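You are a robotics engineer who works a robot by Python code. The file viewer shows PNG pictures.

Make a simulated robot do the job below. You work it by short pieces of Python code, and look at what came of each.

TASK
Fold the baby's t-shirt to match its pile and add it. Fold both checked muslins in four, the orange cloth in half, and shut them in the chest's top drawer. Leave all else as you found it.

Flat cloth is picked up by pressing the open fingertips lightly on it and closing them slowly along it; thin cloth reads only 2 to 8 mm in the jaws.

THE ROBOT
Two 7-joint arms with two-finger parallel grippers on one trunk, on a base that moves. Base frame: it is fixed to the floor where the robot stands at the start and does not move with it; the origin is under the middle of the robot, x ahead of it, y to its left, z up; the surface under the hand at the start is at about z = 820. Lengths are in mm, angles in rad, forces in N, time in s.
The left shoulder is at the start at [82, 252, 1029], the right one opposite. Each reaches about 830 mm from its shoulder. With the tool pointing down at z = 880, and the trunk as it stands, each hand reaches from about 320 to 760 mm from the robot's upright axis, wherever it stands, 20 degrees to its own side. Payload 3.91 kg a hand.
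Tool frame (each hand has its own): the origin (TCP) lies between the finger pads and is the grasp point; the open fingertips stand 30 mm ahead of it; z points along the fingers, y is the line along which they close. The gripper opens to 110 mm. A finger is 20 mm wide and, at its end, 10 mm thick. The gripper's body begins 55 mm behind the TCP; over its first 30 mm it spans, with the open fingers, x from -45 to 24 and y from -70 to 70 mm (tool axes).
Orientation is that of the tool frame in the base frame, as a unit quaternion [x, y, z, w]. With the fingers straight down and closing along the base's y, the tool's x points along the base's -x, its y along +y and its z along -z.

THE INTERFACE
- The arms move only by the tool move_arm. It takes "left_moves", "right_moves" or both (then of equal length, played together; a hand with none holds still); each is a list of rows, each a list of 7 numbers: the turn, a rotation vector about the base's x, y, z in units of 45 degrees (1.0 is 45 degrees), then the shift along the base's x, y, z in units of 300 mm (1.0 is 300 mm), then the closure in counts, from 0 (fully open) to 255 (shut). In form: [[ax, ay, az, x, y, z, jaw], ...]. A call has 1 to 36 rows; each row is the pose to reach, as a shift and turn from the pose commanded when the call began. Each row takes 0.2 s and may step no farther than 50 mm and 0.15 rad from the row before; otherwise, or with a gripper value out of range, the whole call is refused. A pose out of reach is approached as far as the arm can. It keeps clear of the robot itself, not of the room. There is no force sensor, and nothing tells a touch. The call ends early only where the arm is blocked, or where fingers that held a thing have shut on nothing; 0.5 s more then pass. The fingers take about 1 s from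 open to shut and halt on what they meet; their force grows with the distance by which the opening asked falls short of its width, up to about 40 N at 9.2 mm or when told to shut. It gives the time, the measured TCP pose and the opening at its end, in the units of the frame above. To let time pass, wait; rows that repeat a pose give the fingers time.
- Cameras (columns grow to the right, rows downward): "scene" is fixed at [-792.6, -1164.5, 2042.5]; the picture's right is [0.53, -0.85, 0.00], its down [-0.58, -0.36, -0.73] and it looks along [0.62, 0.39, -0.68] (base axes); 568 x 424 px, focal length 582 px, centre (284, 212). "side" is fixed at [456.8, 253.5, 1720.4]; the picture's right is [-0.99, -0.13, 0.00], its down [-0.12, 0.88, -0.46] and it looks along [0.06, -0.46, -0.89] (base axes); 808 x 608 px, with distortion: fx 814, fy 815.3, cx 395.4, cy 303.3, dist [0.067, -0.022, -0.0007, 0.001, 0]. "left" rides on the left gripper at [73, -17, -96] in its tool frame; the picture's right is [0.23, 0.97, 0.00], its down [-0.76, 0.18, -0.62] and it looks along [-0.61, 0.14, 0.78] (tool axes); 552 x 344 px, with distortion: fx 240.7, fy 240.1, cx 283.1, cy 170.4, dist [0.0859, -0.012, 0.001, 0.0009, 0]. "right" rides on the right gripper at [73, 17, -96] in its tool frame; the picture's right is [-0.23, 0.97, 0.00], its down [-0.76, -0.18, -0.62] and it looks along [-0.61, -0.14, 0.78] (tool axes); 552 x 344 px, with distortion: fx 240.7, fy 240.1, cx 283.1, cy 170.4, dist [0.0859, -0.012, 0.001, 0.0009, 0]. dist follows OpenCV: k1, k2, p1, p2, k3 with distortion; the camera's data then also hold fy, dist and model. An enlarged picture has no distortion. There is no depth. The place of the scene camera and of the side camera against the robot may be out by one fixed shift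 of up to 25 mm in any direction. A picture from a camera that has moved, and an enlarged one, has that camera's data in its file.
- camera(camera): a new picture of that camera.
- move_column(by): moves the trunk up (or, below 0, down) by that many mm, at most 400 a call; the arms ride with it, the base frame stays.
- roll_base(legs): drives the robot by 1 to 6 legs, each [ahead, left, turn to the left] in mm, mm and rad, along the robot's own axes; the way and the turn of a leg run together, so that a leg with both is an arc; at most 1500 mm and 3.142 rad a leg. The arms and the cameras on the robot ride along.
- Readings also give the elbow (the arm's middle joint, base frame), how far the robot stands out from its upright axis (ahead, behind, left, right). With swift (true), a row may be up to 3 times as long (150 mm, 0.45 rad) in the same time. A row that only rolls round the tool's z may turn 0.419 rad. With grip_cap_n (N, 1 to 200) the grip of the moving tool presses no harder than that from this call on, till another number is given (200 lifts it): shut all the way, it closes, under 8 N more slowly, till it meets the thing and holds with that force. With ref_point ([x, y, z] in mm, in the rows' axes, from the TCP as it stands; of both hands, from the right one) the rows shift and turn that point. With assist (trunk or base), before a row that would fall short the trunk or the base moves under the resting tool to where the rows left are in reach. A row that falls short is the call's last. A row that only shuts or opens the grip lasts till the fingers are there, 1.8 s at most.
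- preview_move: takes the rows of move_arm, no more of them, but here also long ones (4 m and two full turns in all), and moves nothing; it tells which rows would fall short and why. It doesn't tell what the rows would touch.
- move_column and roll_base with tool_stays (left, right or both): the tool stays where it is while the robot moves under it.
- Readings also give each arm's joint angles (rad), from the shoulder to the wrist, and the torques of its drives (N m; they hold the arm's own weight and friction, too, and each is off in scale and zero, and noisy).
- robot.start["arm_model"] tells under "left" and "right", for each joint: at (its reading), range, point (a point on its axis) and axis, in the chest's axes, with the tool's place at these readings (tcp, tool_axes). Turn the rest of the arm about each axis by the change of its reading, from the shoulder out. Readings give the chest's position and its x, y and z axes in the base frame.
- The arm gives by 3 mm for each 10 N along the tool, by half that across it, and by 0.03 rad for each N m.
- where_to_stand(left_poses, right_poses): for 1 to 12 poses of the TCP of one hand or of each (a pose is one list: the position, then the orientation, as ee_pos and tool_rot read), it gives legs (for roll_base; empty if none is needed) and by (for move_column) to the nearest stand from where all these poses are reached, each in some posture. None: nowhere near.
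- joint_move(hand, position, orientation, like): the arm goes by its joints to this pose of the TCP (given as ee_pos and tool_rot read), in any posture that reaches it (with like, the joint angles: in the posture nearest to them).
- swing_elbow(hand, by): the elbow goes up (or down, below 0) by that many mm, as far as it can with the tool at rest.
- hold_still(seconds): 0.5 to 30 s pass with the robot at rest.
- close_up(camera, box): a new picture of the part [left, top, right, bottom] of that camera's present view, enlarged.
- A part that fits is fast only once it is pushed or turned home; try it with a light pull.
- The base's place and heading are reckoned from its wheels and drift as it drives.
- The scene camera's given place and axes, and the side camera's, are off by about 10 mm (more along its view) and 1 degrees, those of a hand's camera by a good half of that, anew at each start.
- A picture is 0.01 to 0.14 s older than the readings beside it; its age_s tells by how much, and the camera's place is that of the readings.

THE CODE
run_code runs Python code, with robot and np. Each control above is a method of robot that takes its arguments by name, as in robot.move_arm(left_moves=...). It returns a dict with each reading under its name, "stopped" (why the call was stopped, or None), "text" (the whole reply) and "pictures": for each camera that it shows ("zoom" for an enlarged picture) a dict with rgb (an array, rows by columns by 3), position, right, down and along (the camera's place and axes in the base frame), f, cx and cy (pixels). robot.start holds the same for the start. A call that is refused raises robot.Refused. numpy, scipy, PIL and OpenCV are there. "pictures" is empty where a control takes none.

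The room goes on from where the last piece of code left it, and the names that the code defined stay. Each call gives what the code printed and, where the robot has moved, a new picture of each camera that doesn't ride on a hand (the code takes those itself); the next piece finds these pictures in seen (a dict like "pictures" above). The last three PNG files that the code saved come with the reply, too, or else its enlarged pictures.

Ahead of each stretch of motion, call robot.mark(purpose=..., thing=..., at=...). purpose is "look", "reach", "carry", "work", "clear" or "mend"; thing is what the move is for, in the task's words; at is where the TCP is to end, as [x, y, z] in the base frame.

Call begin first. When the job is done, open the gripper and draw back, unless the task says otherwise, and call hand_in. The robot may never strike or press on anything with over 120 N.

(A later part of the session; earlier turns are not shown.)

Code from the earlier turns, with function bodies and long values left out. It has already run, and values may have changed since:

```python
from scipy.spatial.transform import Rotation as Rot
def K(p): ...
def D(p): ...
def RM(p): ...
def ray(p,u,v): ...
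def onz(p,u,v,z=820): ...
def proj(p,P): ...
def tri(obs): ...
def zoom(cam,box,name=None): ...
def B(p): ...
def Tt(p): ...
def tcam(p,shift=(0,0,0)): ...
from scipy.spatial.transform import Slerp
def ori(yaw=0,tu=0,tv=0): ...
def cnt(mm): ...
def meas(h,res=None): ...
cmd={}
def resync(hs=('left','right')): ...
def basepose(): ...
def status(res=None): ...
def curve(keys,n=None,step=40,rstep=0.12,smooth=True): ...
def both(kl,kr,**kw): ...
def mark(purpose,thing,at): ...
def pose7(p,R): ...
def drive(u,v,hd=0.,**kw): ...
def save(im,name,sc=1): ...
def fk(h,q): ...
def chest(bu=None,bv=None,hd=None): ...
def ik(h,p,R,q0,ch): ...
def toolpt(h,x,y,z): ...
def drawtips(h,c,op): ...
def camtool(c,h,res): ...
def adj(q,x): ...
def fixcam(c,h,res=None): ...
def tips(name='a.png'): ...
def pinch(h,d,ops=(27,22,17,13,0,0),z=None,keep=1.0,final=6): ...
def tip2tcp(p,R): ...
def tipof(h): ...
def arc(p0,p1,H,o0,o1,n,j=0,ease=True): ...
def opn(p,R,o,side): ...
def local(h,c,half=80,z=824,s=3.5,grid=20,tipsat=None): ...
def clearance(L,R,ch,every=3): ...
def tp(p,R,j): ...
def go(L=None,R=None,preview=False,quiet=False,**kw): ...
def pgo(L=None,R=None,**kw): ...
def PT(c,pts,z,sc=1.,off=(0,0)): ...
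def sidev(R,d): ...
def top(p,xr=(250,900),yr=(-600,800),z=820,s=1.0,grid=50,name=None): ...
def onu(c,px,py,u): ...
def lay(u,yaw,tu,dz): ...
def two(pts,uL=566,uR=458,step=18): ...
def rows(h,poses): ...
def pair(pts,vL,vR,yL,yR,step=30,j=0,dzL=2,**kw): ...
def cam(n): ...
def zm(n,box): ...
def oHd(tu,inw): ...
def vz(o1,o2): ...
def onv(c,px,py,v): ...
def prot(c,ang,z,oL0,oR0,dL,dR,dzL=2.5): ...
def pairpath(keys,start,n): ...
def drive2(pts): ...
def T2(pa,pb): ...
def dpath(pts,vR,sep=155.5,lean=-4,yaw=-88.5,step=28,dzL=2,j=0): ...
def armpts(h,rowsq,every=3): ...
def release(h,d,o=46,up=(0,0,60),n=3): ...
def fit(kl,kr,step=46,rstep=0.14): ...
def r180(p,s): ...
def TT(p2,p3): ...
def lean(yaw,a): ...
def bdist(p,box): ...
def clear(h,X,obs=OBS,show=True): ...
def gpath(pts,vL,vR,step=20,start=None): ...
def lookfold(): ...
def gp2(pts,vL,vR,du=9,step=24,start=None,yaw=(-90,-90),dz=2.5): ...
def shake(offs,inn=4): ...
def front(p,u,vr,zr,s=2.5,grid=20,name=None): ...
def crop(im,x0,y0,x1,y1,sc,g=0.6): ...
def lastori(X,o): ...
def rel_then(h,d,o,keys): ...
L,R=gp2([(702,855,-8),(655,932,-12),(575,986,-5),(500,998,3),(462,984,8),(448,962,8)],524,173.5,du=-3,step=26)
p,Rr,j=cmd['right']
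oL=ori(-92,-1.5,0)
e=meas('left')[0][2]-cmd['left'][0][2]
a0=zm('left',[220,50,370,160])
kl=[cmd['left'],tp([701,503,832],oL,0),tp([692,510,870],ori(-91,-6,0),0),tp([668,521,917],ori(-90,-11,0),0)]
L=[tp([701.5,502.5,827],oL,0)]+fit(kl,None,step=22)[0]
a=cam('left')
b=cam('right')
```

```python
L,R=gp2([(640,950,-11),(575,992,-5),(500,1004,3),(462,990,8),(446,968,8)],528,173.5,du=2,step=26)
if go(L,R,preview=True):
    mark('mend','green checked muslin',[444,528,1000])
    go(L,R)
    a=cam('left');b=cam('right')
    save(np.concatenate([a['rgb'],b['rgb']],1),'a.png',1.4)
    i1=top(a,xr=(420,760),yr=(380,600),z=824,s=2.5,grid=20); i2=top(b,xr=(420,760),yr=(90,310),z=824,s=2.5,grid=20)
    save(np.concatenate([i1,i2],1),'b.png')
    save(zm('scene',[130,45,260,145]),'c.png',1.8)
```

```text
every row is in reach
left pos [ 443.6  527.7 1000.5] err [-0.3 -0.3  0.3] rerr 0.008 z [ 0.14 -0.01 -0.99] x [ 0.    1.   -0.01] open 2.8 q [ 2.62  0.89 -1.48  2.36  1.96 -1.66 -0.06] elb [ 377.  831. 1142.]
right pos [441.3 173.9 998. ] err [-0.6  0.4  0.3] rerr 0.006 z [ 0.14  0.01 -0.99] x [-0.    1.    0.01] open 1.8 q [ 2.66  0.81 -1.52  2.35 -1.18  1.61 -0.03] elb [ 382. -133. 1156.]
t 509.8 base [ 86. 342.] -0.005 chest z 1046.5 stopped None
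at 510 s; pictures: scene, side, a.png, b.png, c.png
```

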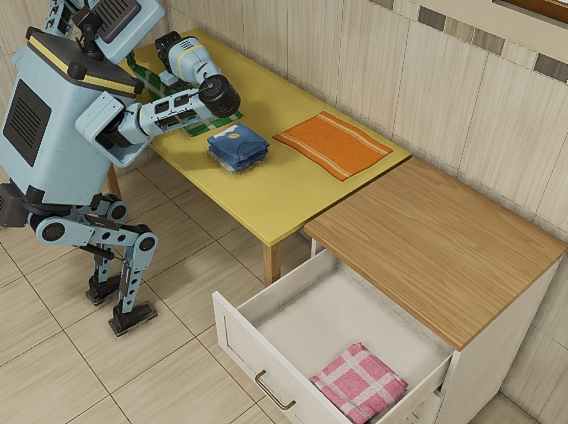

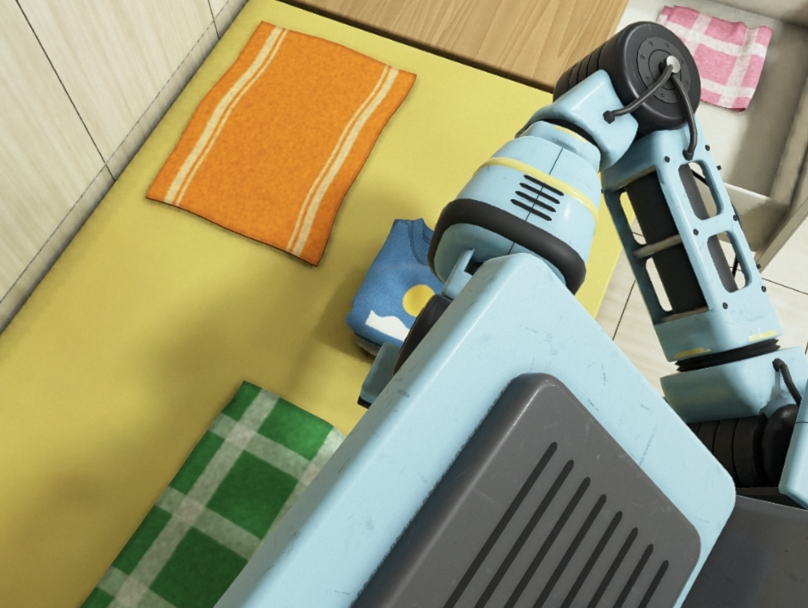

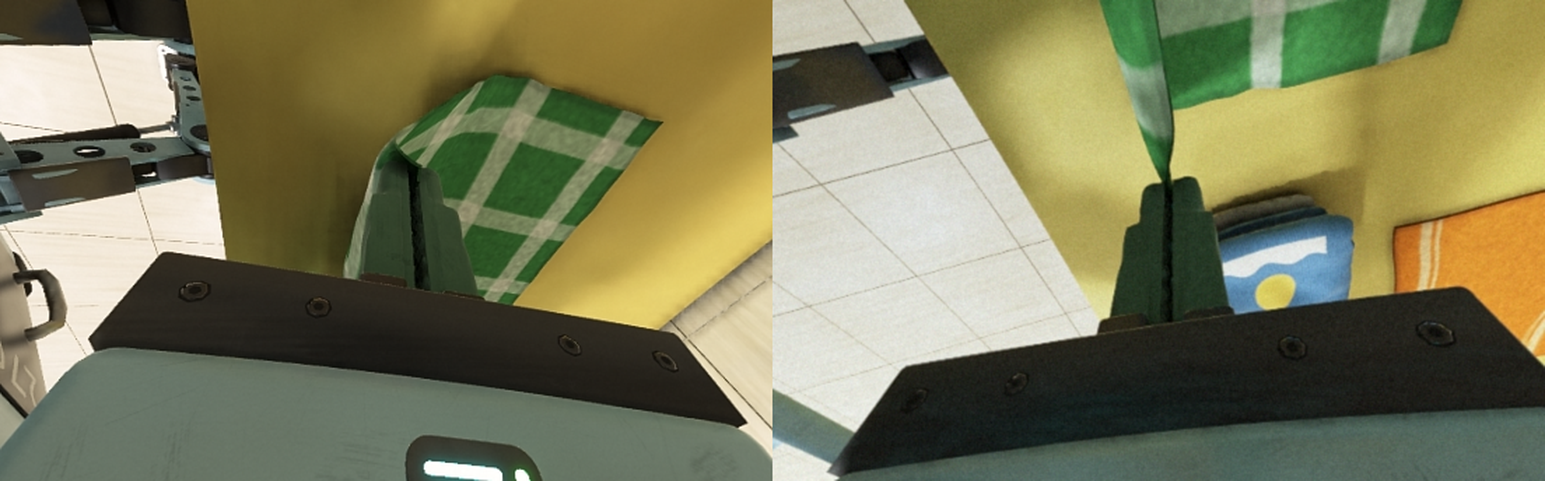

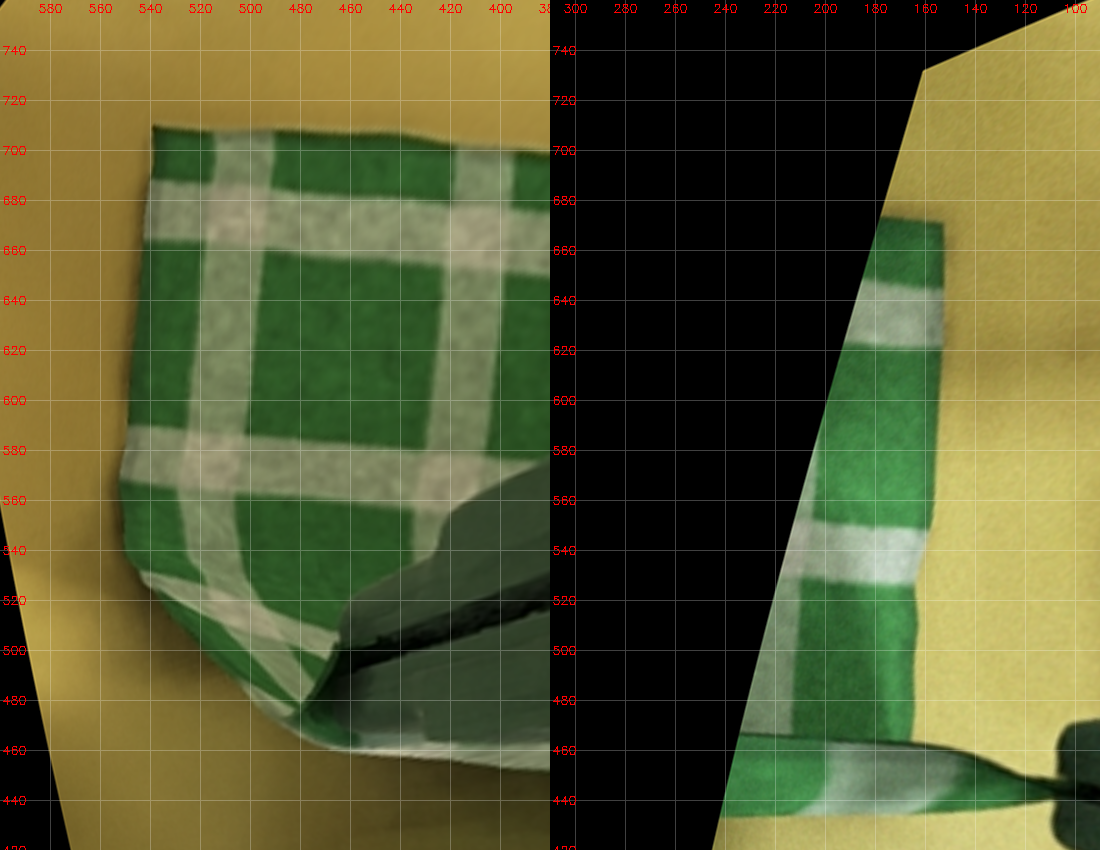

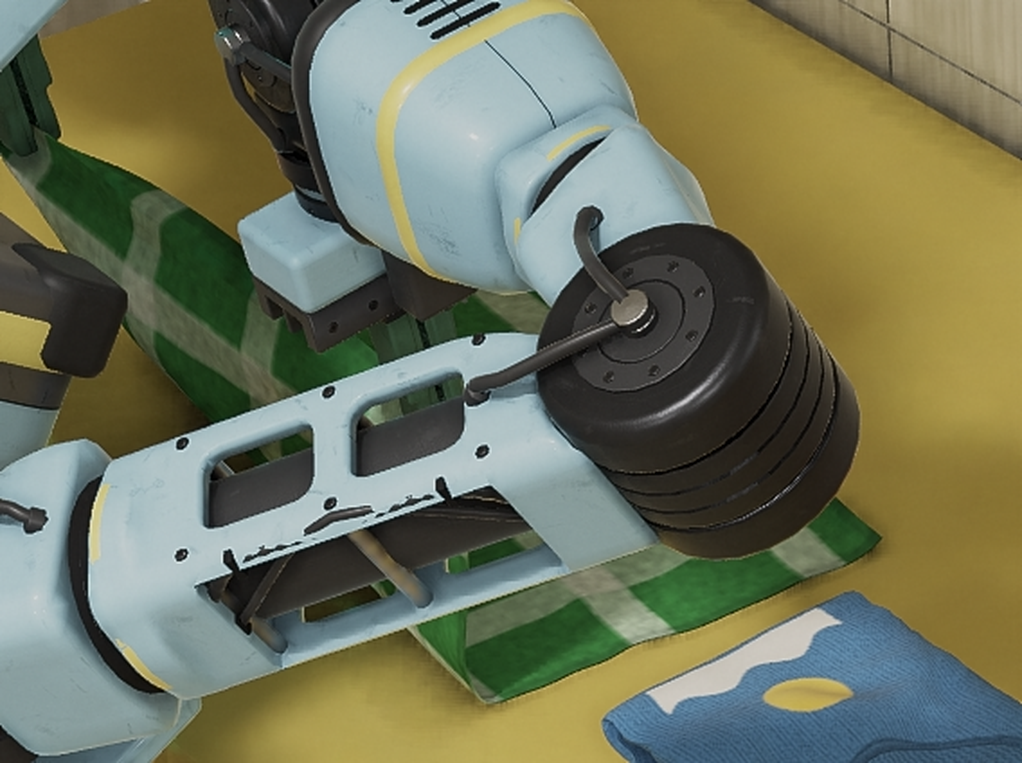

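```python
mL,mR=514,478
PL=[(-92,108,12,538),(-58,134,8,541),(-8,157,2,541),(50,146,-6,538),(108,102,-14,533),(146,42,-20,529)]
PR=[(-50,134,10,182),(-35,156,7,185),(-4,173,2,185),(56,161,-6,182),(119,112,-14,177),(163,44,-20,173)]
kl=[cmd['left']]+[tp([mL+a,v,824.5+z],ori(-93,t,0),0) for a,z,t,v in PL]
kr=[cmd['right']]+[tp([mR+a,v,822+z],ori(-93,t,0),0) for a,z,t,v in PR]
# keep the two hands in step key by key
def lock(kl,kr,step=24):
    from scipy.interpolate import PchipInterpolator
    c=[max(max(np.linalg.norm(k[i+1][0]-k[i][0])/step,(k[i+1][1]*k[i][1].inv()).magnitude()/0.12) for k in(kl,kr)) for i in range(len(kl)-1)]
    s=np.r_[0,np.cumsum(np.maximum(c,1e-3))]; n=int(np.ceil(s[-1])); t=np.linspace(0,s[-1],n+1)[1:]; t[-1]=s[-1]; out=[]
    for k in(kl,kr):
        P=PchipInterpolator(s,np.array([x[0] for x in k],float))(t); Ri=Slerp(s,Rot.concatenate([x[1] for x in k]))(t); J=np.interp(t,s,[x[2] for x in k])
        out.append([(P[i],Ri[i],J[i]) for i in range(n)])
    return out
L,R=lock(kl,kr); print(len(L),[round(np.linalg.norm((l[0]+l[1].apply([0,0,30]))-(r[0]+r[1].apply([0,0,30])))) for l,r in zip(L,R)])
if go(L,R,preview=True):
    clear('left',L); clear('right',R)
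    mark('work','green checked muslin',L[-1][0])
    go(L,R)
    a=cam('left');b=cam('right')
    save(np.concatenate([a['rgb'],b['rgb']],1),'a.png',1.4)
    i1=top(a,xr=(460,760),yr=(380,600),z=824,s=2.6,grid=20); i2=top(b,xr=(460,760),yr=(90,310),z=824,s=2.6,grid=20)
    save(np.concatenate([i1,i2],1),'b.png')
    save(zm('scene',[130,45,260,145]),'c.png',1.8)
```

```text
16 [356, 357, 357, 357, 357, 358, 358, 358, 357, 357, 357, 357, 357, 357, 357, 357]
left hand would fall short: row 2 (row 2: joint 4 at its end (1 is at the shoulder); short by 10.0 mm and 0.035 rad; another posture of the arm reaches the last pose; with assist the robot looks for a place from which the rows are in reach)
at 510 s; pictures: scene, side
```

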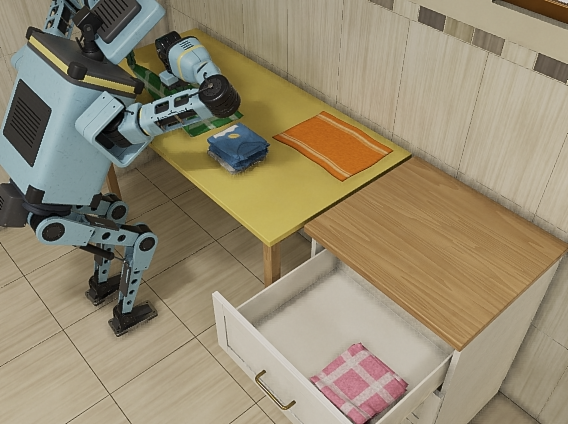

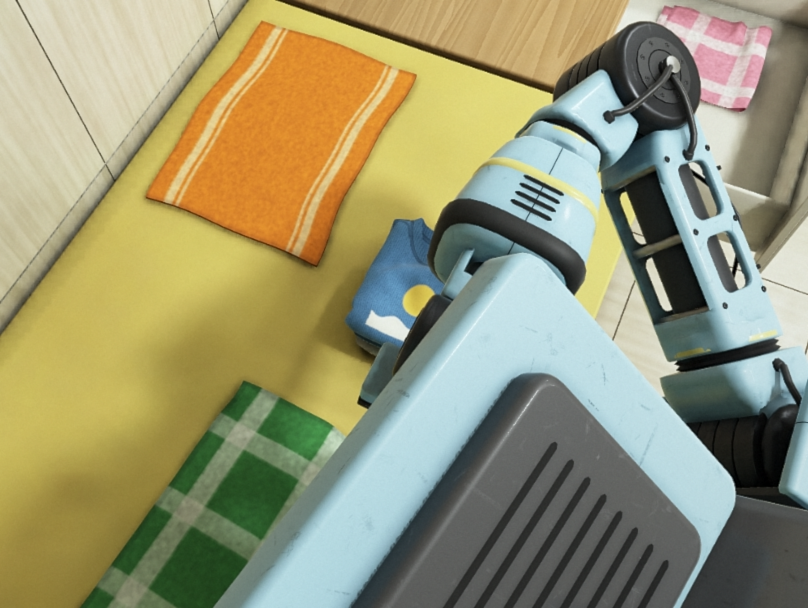

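```python
PL=[(-90,110,1,538),(-58,134,1,541),(-8,157,0,541),(50,146,-6,538),(108,102,-14,533),(146,42,-20,529)]
PR=[(-48,136,4,182),(-35,156,3,185),(-4,173,0,185),(56,161,-6,182),(119,112,-14,177),(163,44,-20,173)]
kl=[cmd['left']]+[tp([mL+a,v,824.5+z],ori(-93,t,0),0) for a,z,t,v in PL]
kr=[cmd['right']]+[tp([mR+a,v,822+z],ori(-93,t,0),0) for a,z,t,v in PR]
L,R=lock(kl,kr)
if go(L,R,preview=True):
    clear('left',L); clear('right',R)
    mark('work','green checked muslin',L[-1][0])
    go(L,R)
    a=cam('left');b=cam('right')
    save(np.concatenate([a['rgb'],b['rgb']],1),'a.png',1.4)
    i1=top(a,xr=(460,760),yr=(380,600),z=824,s=2.6,grid=20); i2=top(b,xr=(460,760),yr=(90,310),z=824,s=2.6,grid=20)
    save(np.concatenate([i1,i2],1),'b.png')
    save(zm('scene',[130,45,260,145]),'c.png',1.8)
```

```text
every row is in reach
left []
right []
left pos [668.3 528.2 895.8] err [-2.  -0.8  1.1] rerr 0.008 z [-0.34 -0.01 -0.94] x [ 0.04  1.   -0.02] open 2.8 q [ 2.29  0.44 -1.68  1.15  1.93 -1.82 -0.88] elb [ 480.  706. 1072.]
right pos [650.3 174.5 895.3] err [-1.   1.5  1.1] rerr 0.006 z [-0.34  0.01 -0.94] x [ 0.05  1.   -0.01] open 1.8 q [ 2.31  0.42 -1.7   1.23 -1.17  1.79 -0.71] elb [ 477.  -22. 1077.]
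t 513.9 base [ 86. 342.] -0.005 chest z 1046.1 stopped None
at 514 s; pictures: scene, side, a.png, b.png, c.png
```

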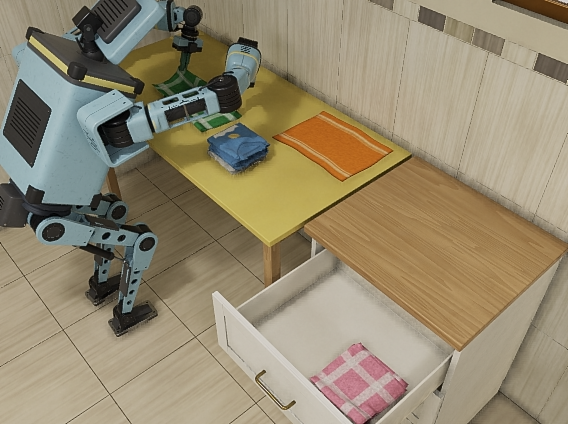

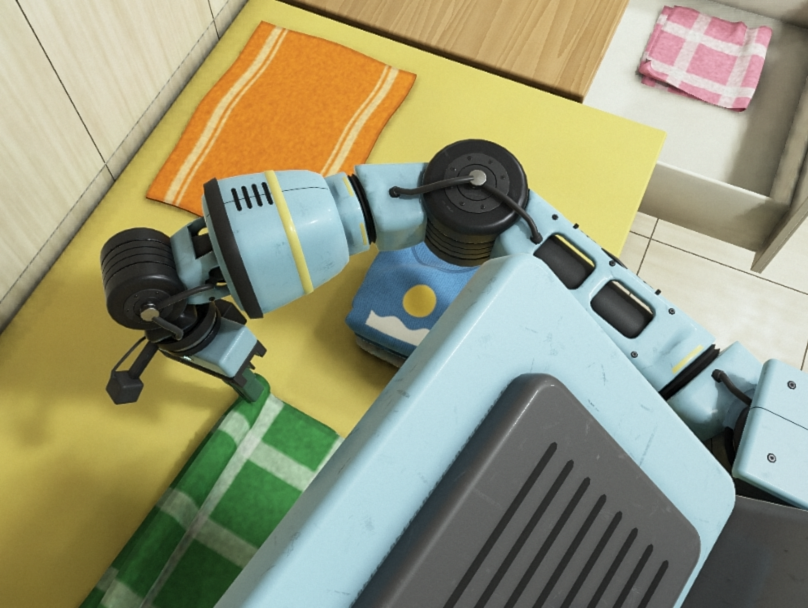

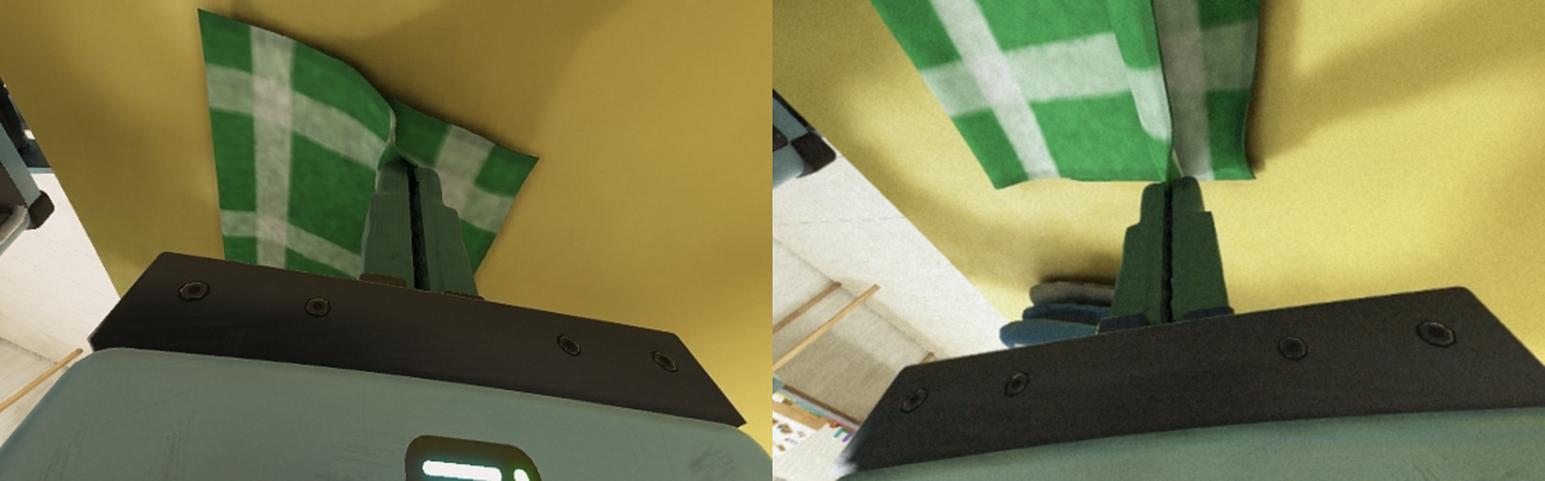

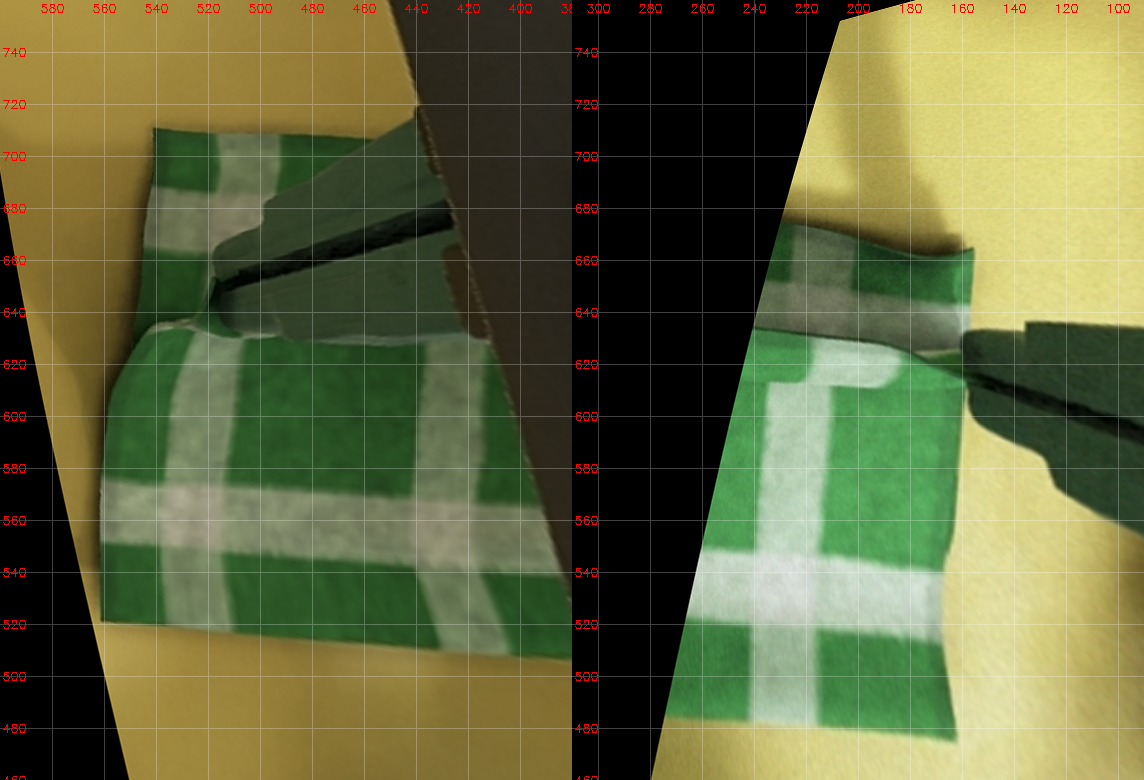

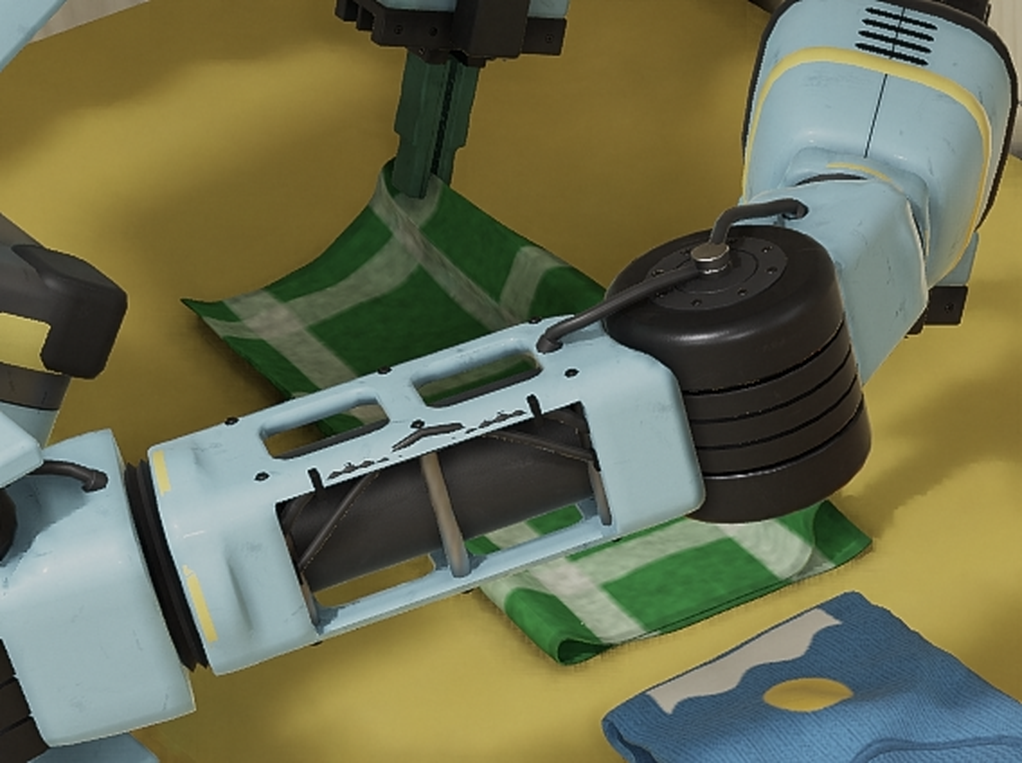

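```python
kl=[cmd['left'],tp([680,530,848],ori(-94,-26,0),0),tp([693,530,833.5],ori(-94,-30,0),0)]
kr=[cmd['right'],tp([660,173,846],ori(-94,-26,0),0),tp([672,172,831],ori(-94,-30,0),0)]
L,R=lock(kl,kr,step=16)
def nearkeep(u,v,z0,yaw,seq):
    out=[]
    for o,tu,dz,du in seq:
        Rr=ori(yaw,tu,0); c=np.array([u+du,v,z0+dz])+Rr.apply([0,1,0])*o/2
        out.append(tp(c,Rr,o))
    return out
seq=[(16,-24,12,0),(30,-17,14,0),(44,-11,14,0),(46,-8,14,0),(46,-4,36,-4),(46,0,62,-10)]
L+=nearkeep(692,530,826,-94,seq); R+=nearkeep(671,172,823.5,-94,seq)
if go(L,R,preview=True):
    mark('work','green checked muslin',[708,530,860])
    go(L,R)
    a=cam('left');b=cam('right')
    save(np.concatenate([a['rgb'],b['rgb']],1),'a.png',1.4)
    i1=top(a,xr=(460,760),yr=(380,600),z=824,s=2.6,grid=20); i2=top(b,xr=(460,760),yr=(90,310),z=824,s=2.6,grid=20)
    save(np.concatenate([i1,i2],1),'b.png')
    s=zm('side',[40,330,400,608]); top(s,xr=(520,770),yr=(110,460),z=824,s=2.8,grid=20,name='c.png')
```

```text
every row is in reach
left pos [703.8 527.8 918.3] err [-1.1 -0.6  0.3] rerr 0.005 z [ 0. -0. -1.] x [ 0.07  1.   -0.  ] open 44.2 q [ 2.35  0.51 -1.67  1.31  1.74 -1.61 -0.84] elb [ 469.  728. 1092.]
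right pos [682.9 170.1 916.1] err [-1.  -0.2  0.6] rerr 0.004 z [ 0.  0. -1.] x [0.07 1.   0.  ] open 46.8 q [ 2.38  0.5  -1.7   1.4  -1.38  1.58 -0.63] elb [ 463.  -46. 1098.]
t 516.8 base [ 86. 342.] -0.005 chest z 1046.7 stopped None
at 517 s; pictures: scene, side, a.png, b.png, c.png
```

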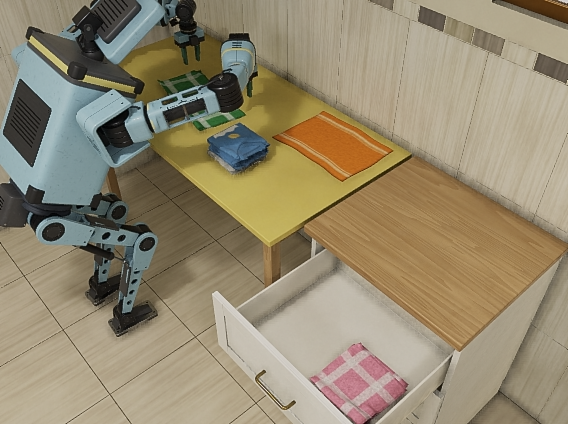

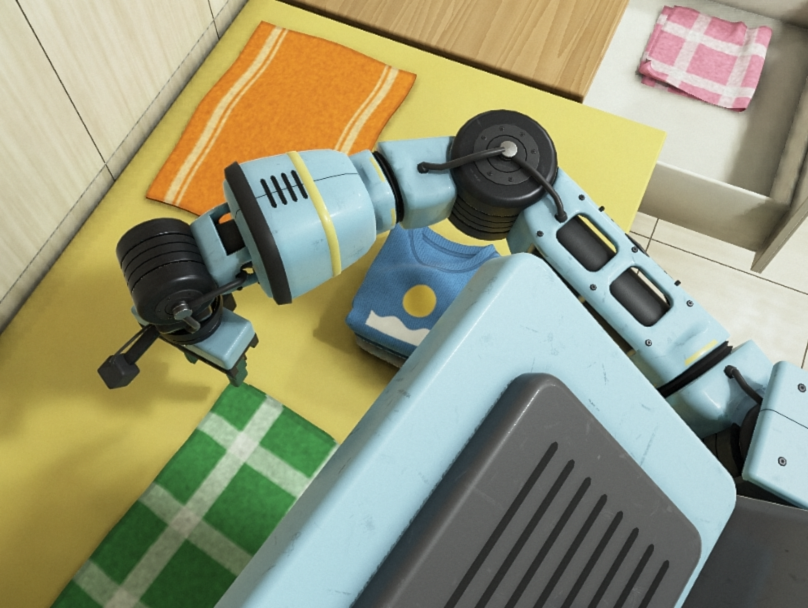

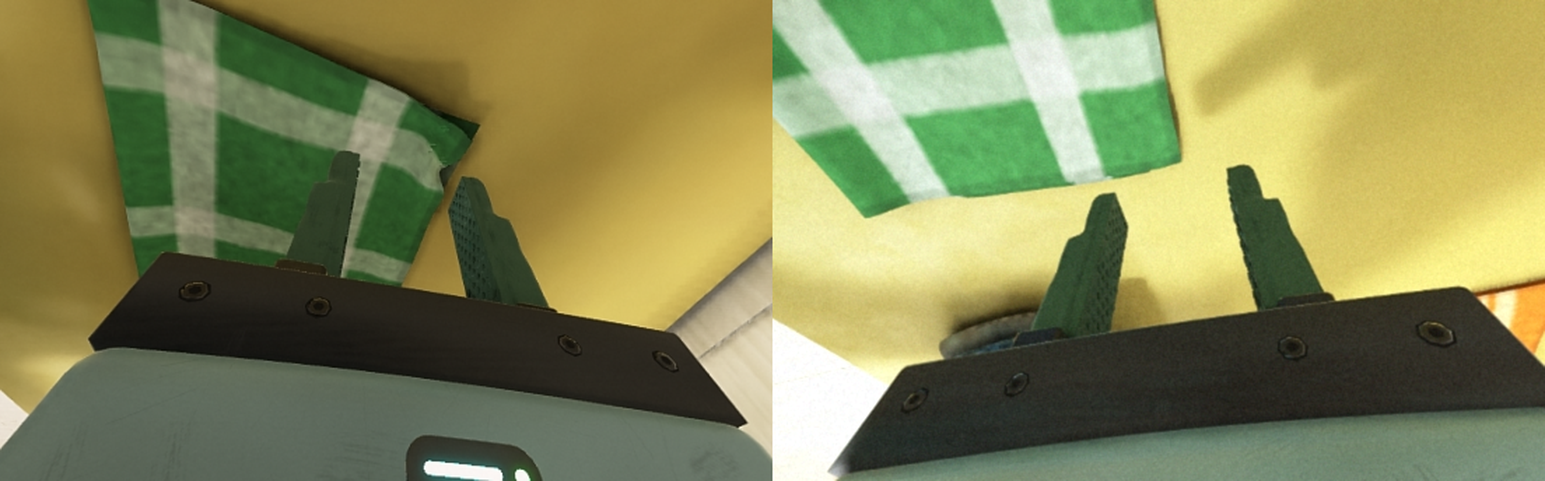

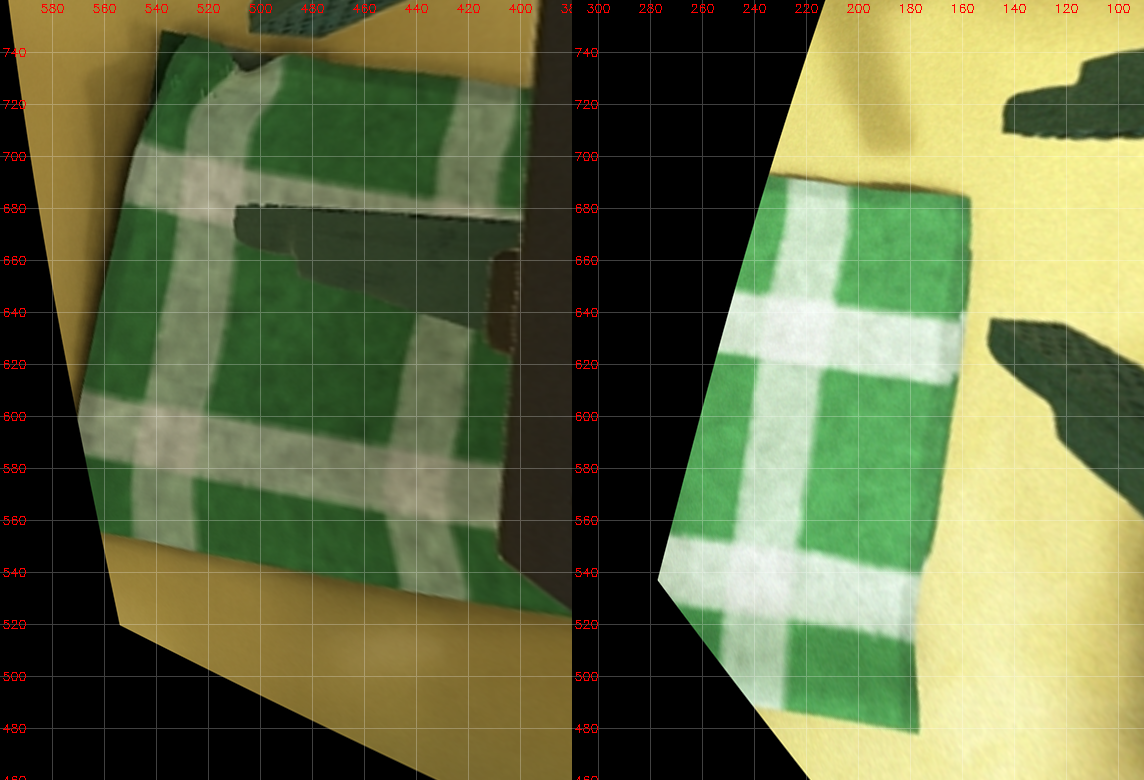

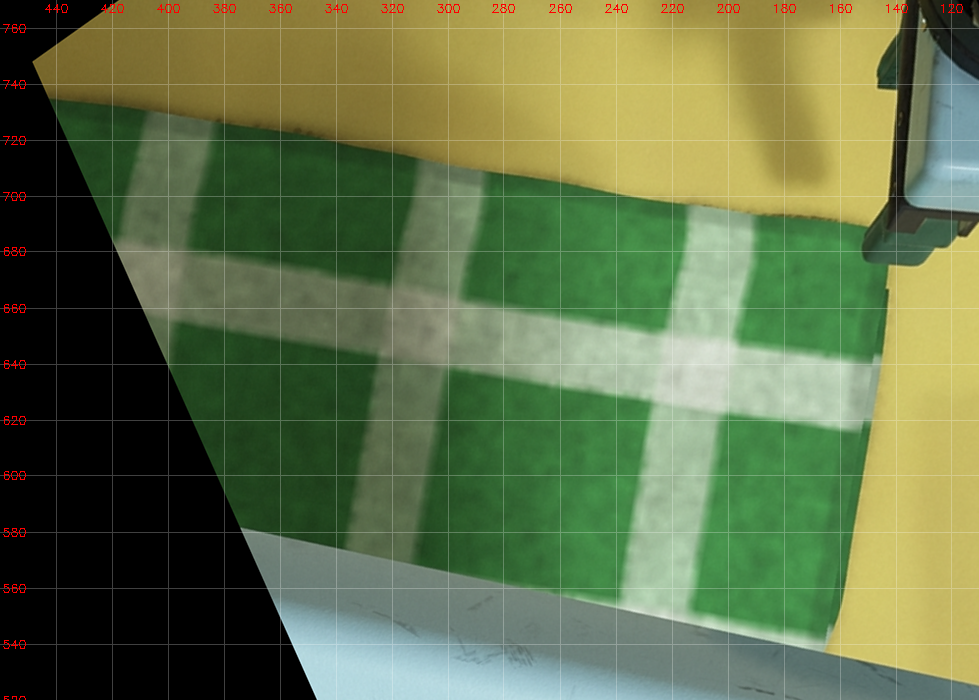

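```python
save(zm('left',[275,60,360,150]),'a.png',2.2)
save(zm('scene',[175,62,215,92]),'b.png',2)
save(zm('scene',[150,60,260,140]),'c.png',2)
```

```text
at 517 s; pictures: a.png, b.png, c.png
```

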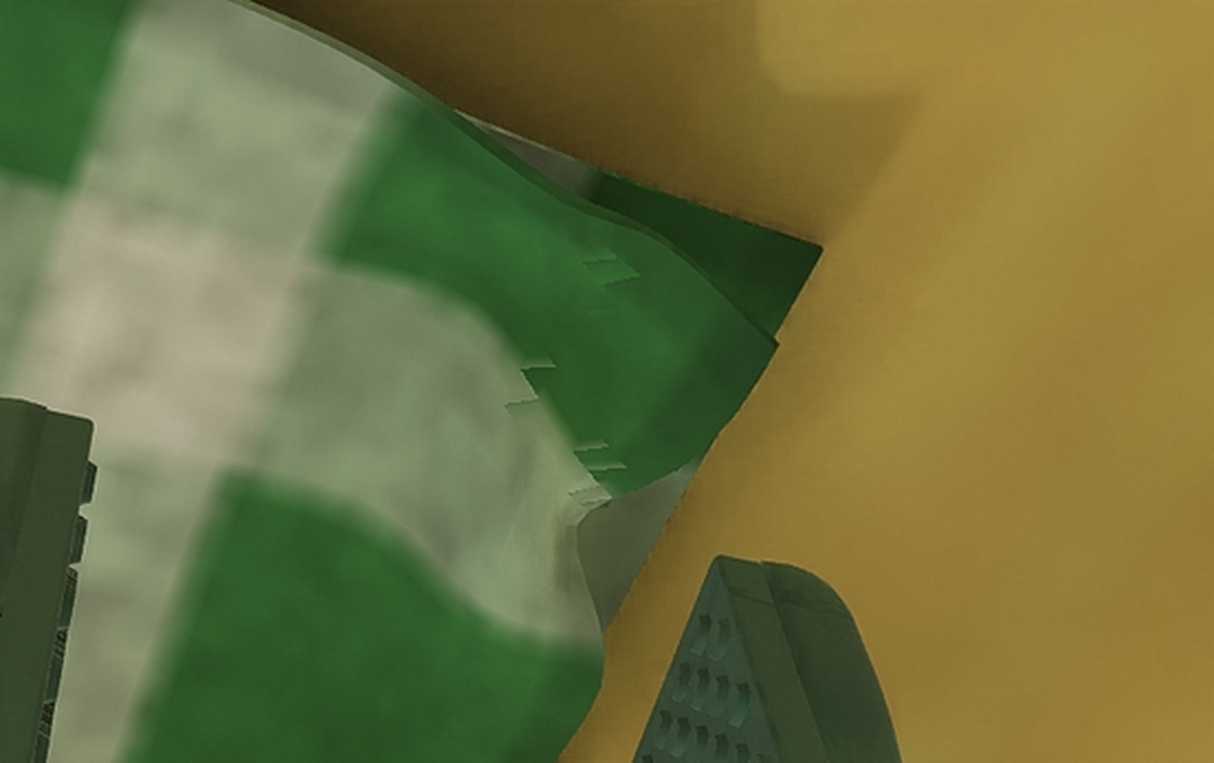

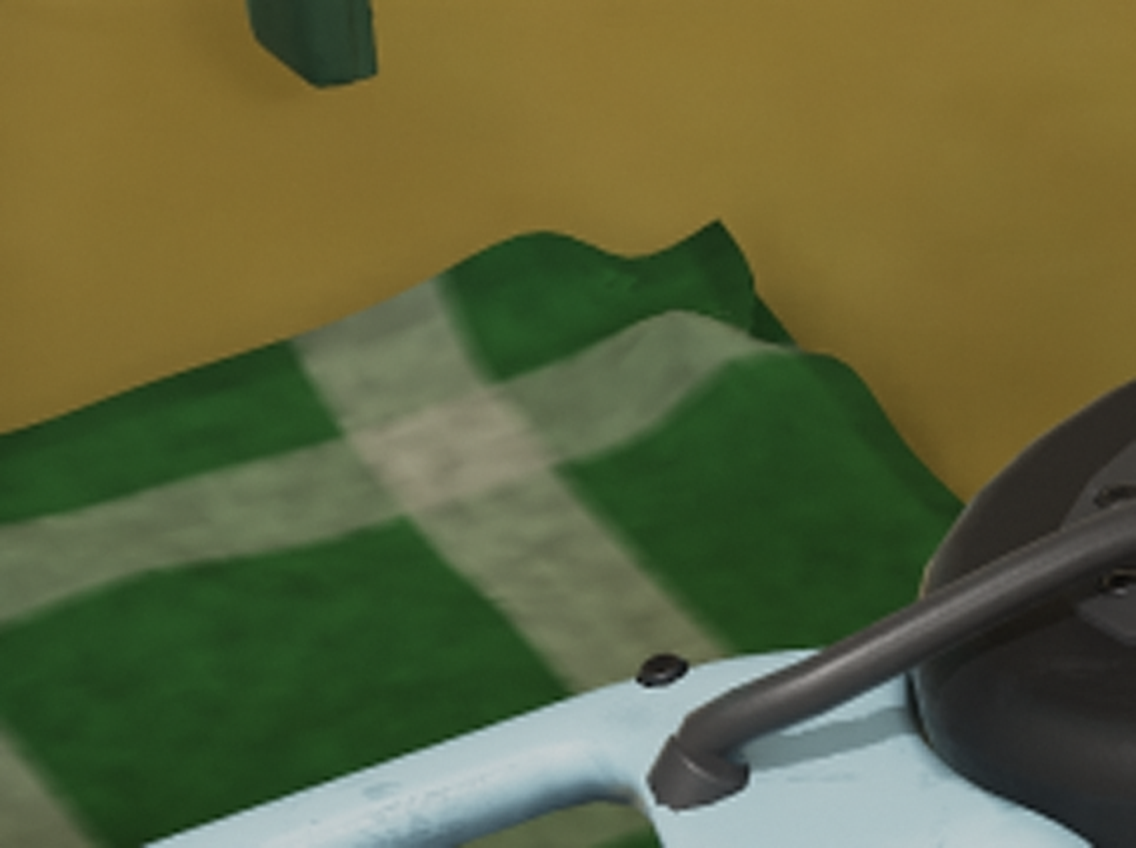

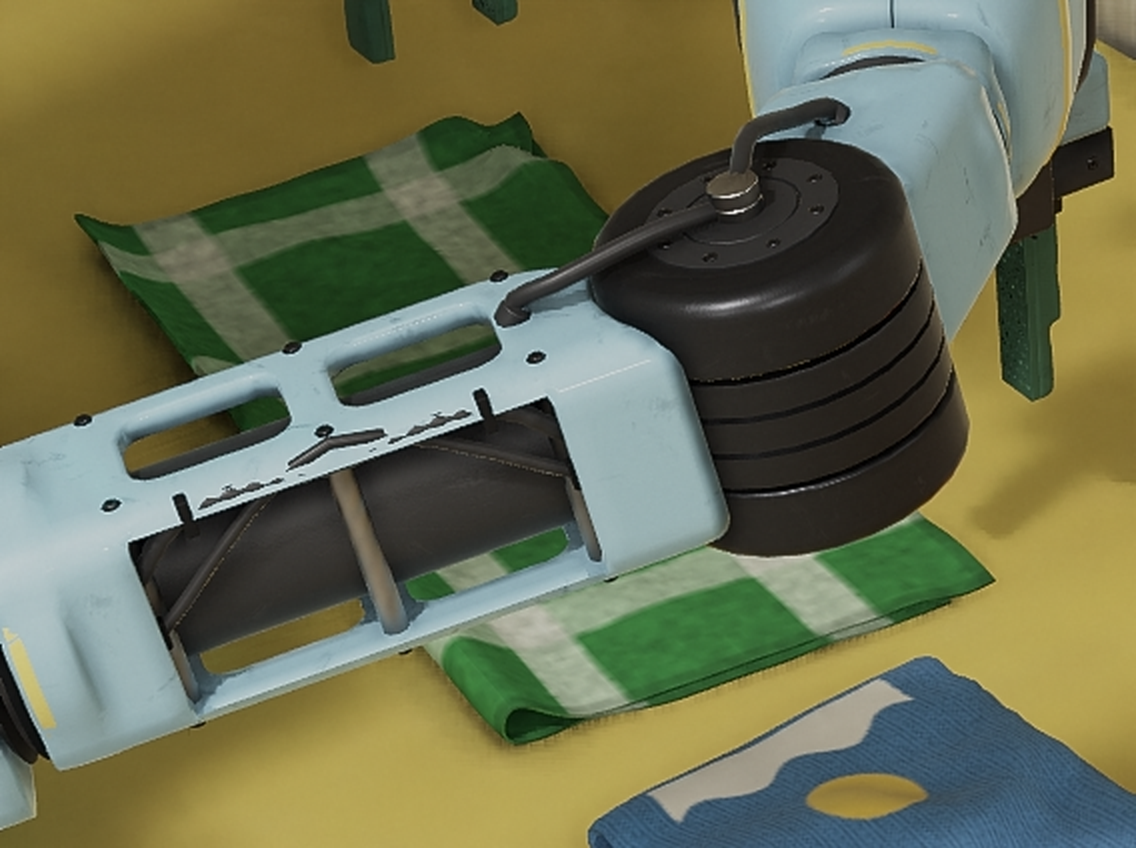

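```python
YW=-189
oLm=lean(YW,0); oRm=lean(YW,17)
kl=[cmd['left'],tp([712,470,900],lean(-125,0),60),tp([698,380,890],lean(-170,0),78),tp([689,351,862],oLm,78)]
kr=[cmd['right'],tp([600,215,900],lean(-125,7),60),tp([535,320,890],lean(-170,15),78),tp([529,375,862],oRm,78)]
L,R=lock(kl,kr,step=40); print(len(L))
if go(L,R,preview=True):
    clear('left',L); clear('right',R)
    mark('reach','green checked muslin',[689,351,892])
    go(L,R)
    a=cam('left');b=cam('right')
    save(np.concatenate([a['rgb'],b['rgb']],1),'a.png',1.4)
    i1=top(a,xr=(600,780),yr=(240,470),z=824,s=3,grid=20); i2=top(b,xr=(450,630),yr=(250,480),z=824,s=3,grid=20)
    save(np.concatenate([i1,i2],1),'b.png')
```

```text
15
every row is in reach
left []
right []
left pos [687.9 350.1 892.2] err [-1.1 -0.9  0.2] rerr 0.006 z [-0.  0. -1.] x [ 0.99 -0.15 -0.  ] open 78.2 q [ 2.28  0.1  -1.62  1.1   1.7  -1.59 -2.28] elb [ 500.  594. 1074.]
right pos [519.3 376.2 890.6] err [-1.  -0.1 -0.1] rerr 0.004 z [ 0.29 -0.05 -0.96] x [ 0.94 -0.15  0.29] open 77.8 q [ 2.53  0.09 -1.8   1.9  -1.56  1.38  1.94] elb [ 478.   87. 1151.]
t 520.3 base [ 86. 341.] -0.005 chest z 1046.5 stopped None
at 520 s; pictures: scene, side, a.png, b.png
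```

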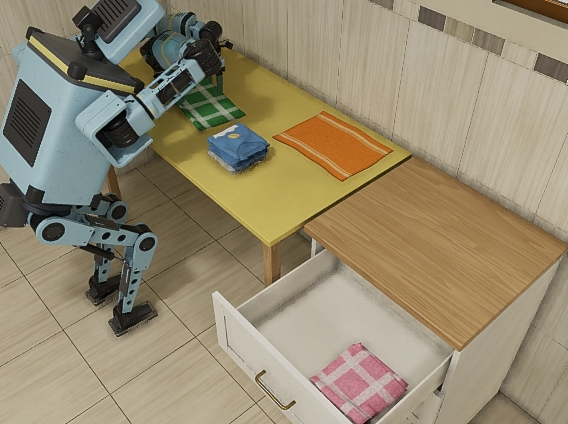

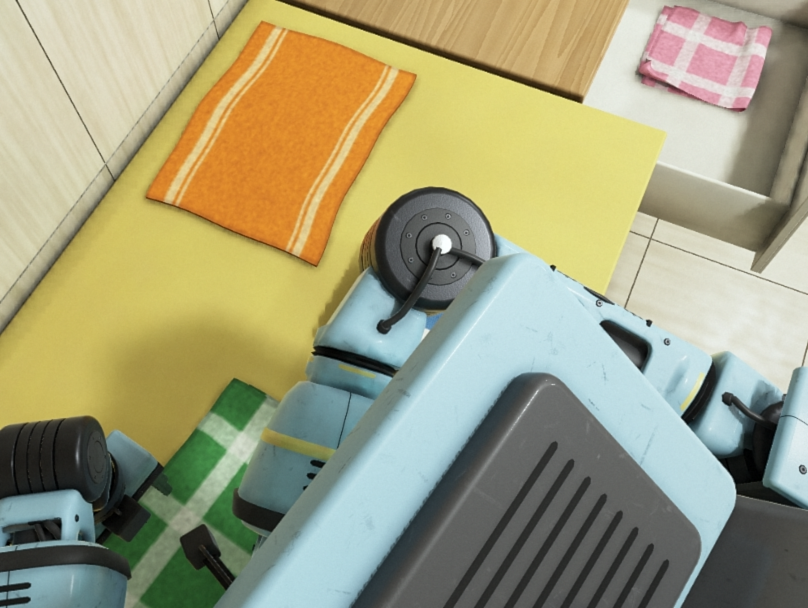

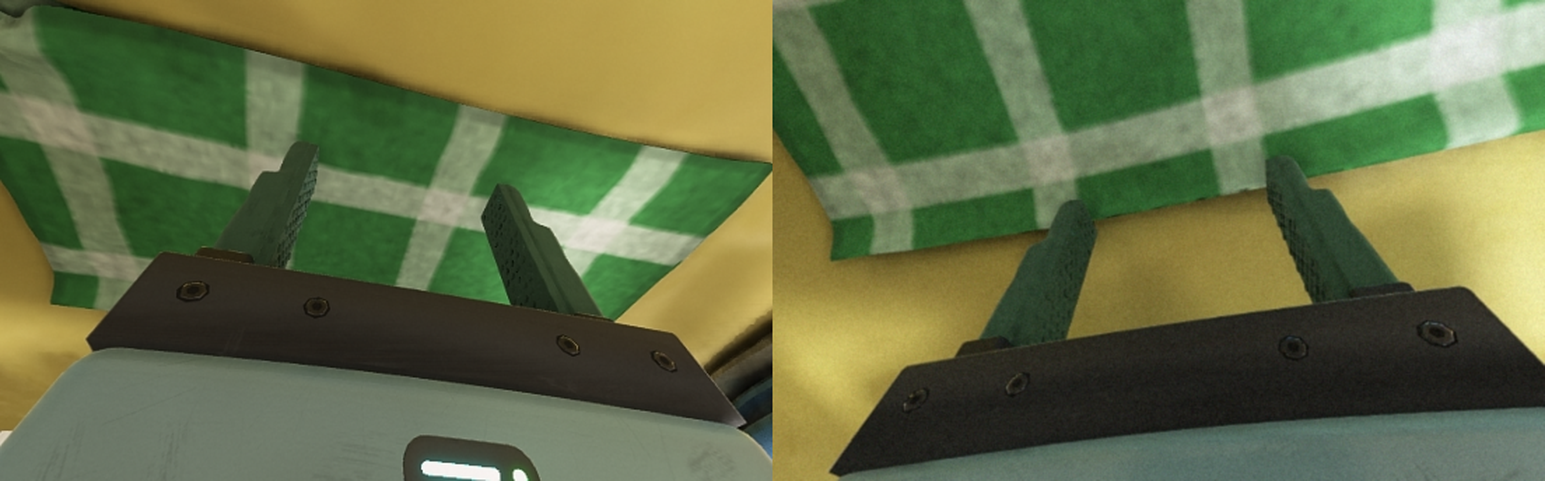

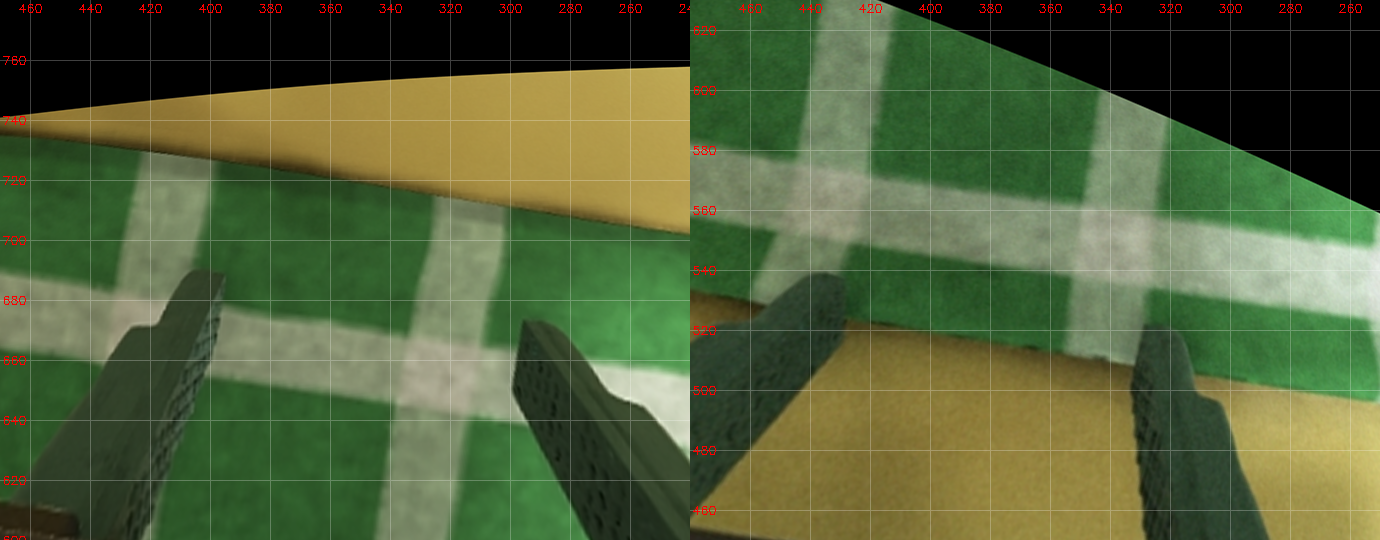

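```python
L=[tp([690,352,z],oLm,78) for z in(843,831,824,824)]
R=[tp([u,376,z],oRm,78) for u,z in((534,843),(537,831),(538.5,824.2),(538.5,824.2))]
if go(L,R,preview=True):
    mark('reach','green checked muslin',[690,352,854])
    go(L,R,quiet=True)
    e=[meas(h)[0][2]-cmd[h][0][2] for h in('left','right')]; print(e)
    if all(1.5<x<6.5 for x in e):
        ops=(70,62,54,46,38,30,22,14,0,0)
        go([(cmd['left'][0],oLm,o) for o in ops],[(cmd['right'][0],oRm,o) for o in ops])
    a=cam('left');b=cam('right')
    save(np.concatenate([a['rgb'],b['rgb']],1),'a.png',1.4)
    save(np.concatenate([zm('left',[220,40,370,160])['rgb'],zm('right',[210,50,360,170])['rgb']],1),'b.png',1.4)
```

```text
every row is in reach
[np.float64(3.0), np.float64(3.4108573211088924)]
left pos [688.8 351.9 857.1] err [-1.2 -0.1  3.1] rerr 0.006 z [ 0.01  0.   -1.  ] x [ 0.99 -0.15  0.01] open 3.8 q [ 2.22  0.11 -1.63  1.12  1.64 -1.54 -2.28] elb [ 502.  598. 1053.]
right pos [529.1 377.6 854.4] err [-0.7  0.2  1.5] rerr 0.006 z [ 0.29 -0.04 -0.95] x [ 0.94 -0.15  0.3 ] open 3.8 q [ 2.47  0.07 -1.86  1.87 -1.64  1.34  1.95] elb [ 485.   92. 1129.]
t 530.1 base [ 86. 342.] -0.005 chest z 1046.8 stopped None
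at 530 s; pictures: scene, side, a.png, b.png
```

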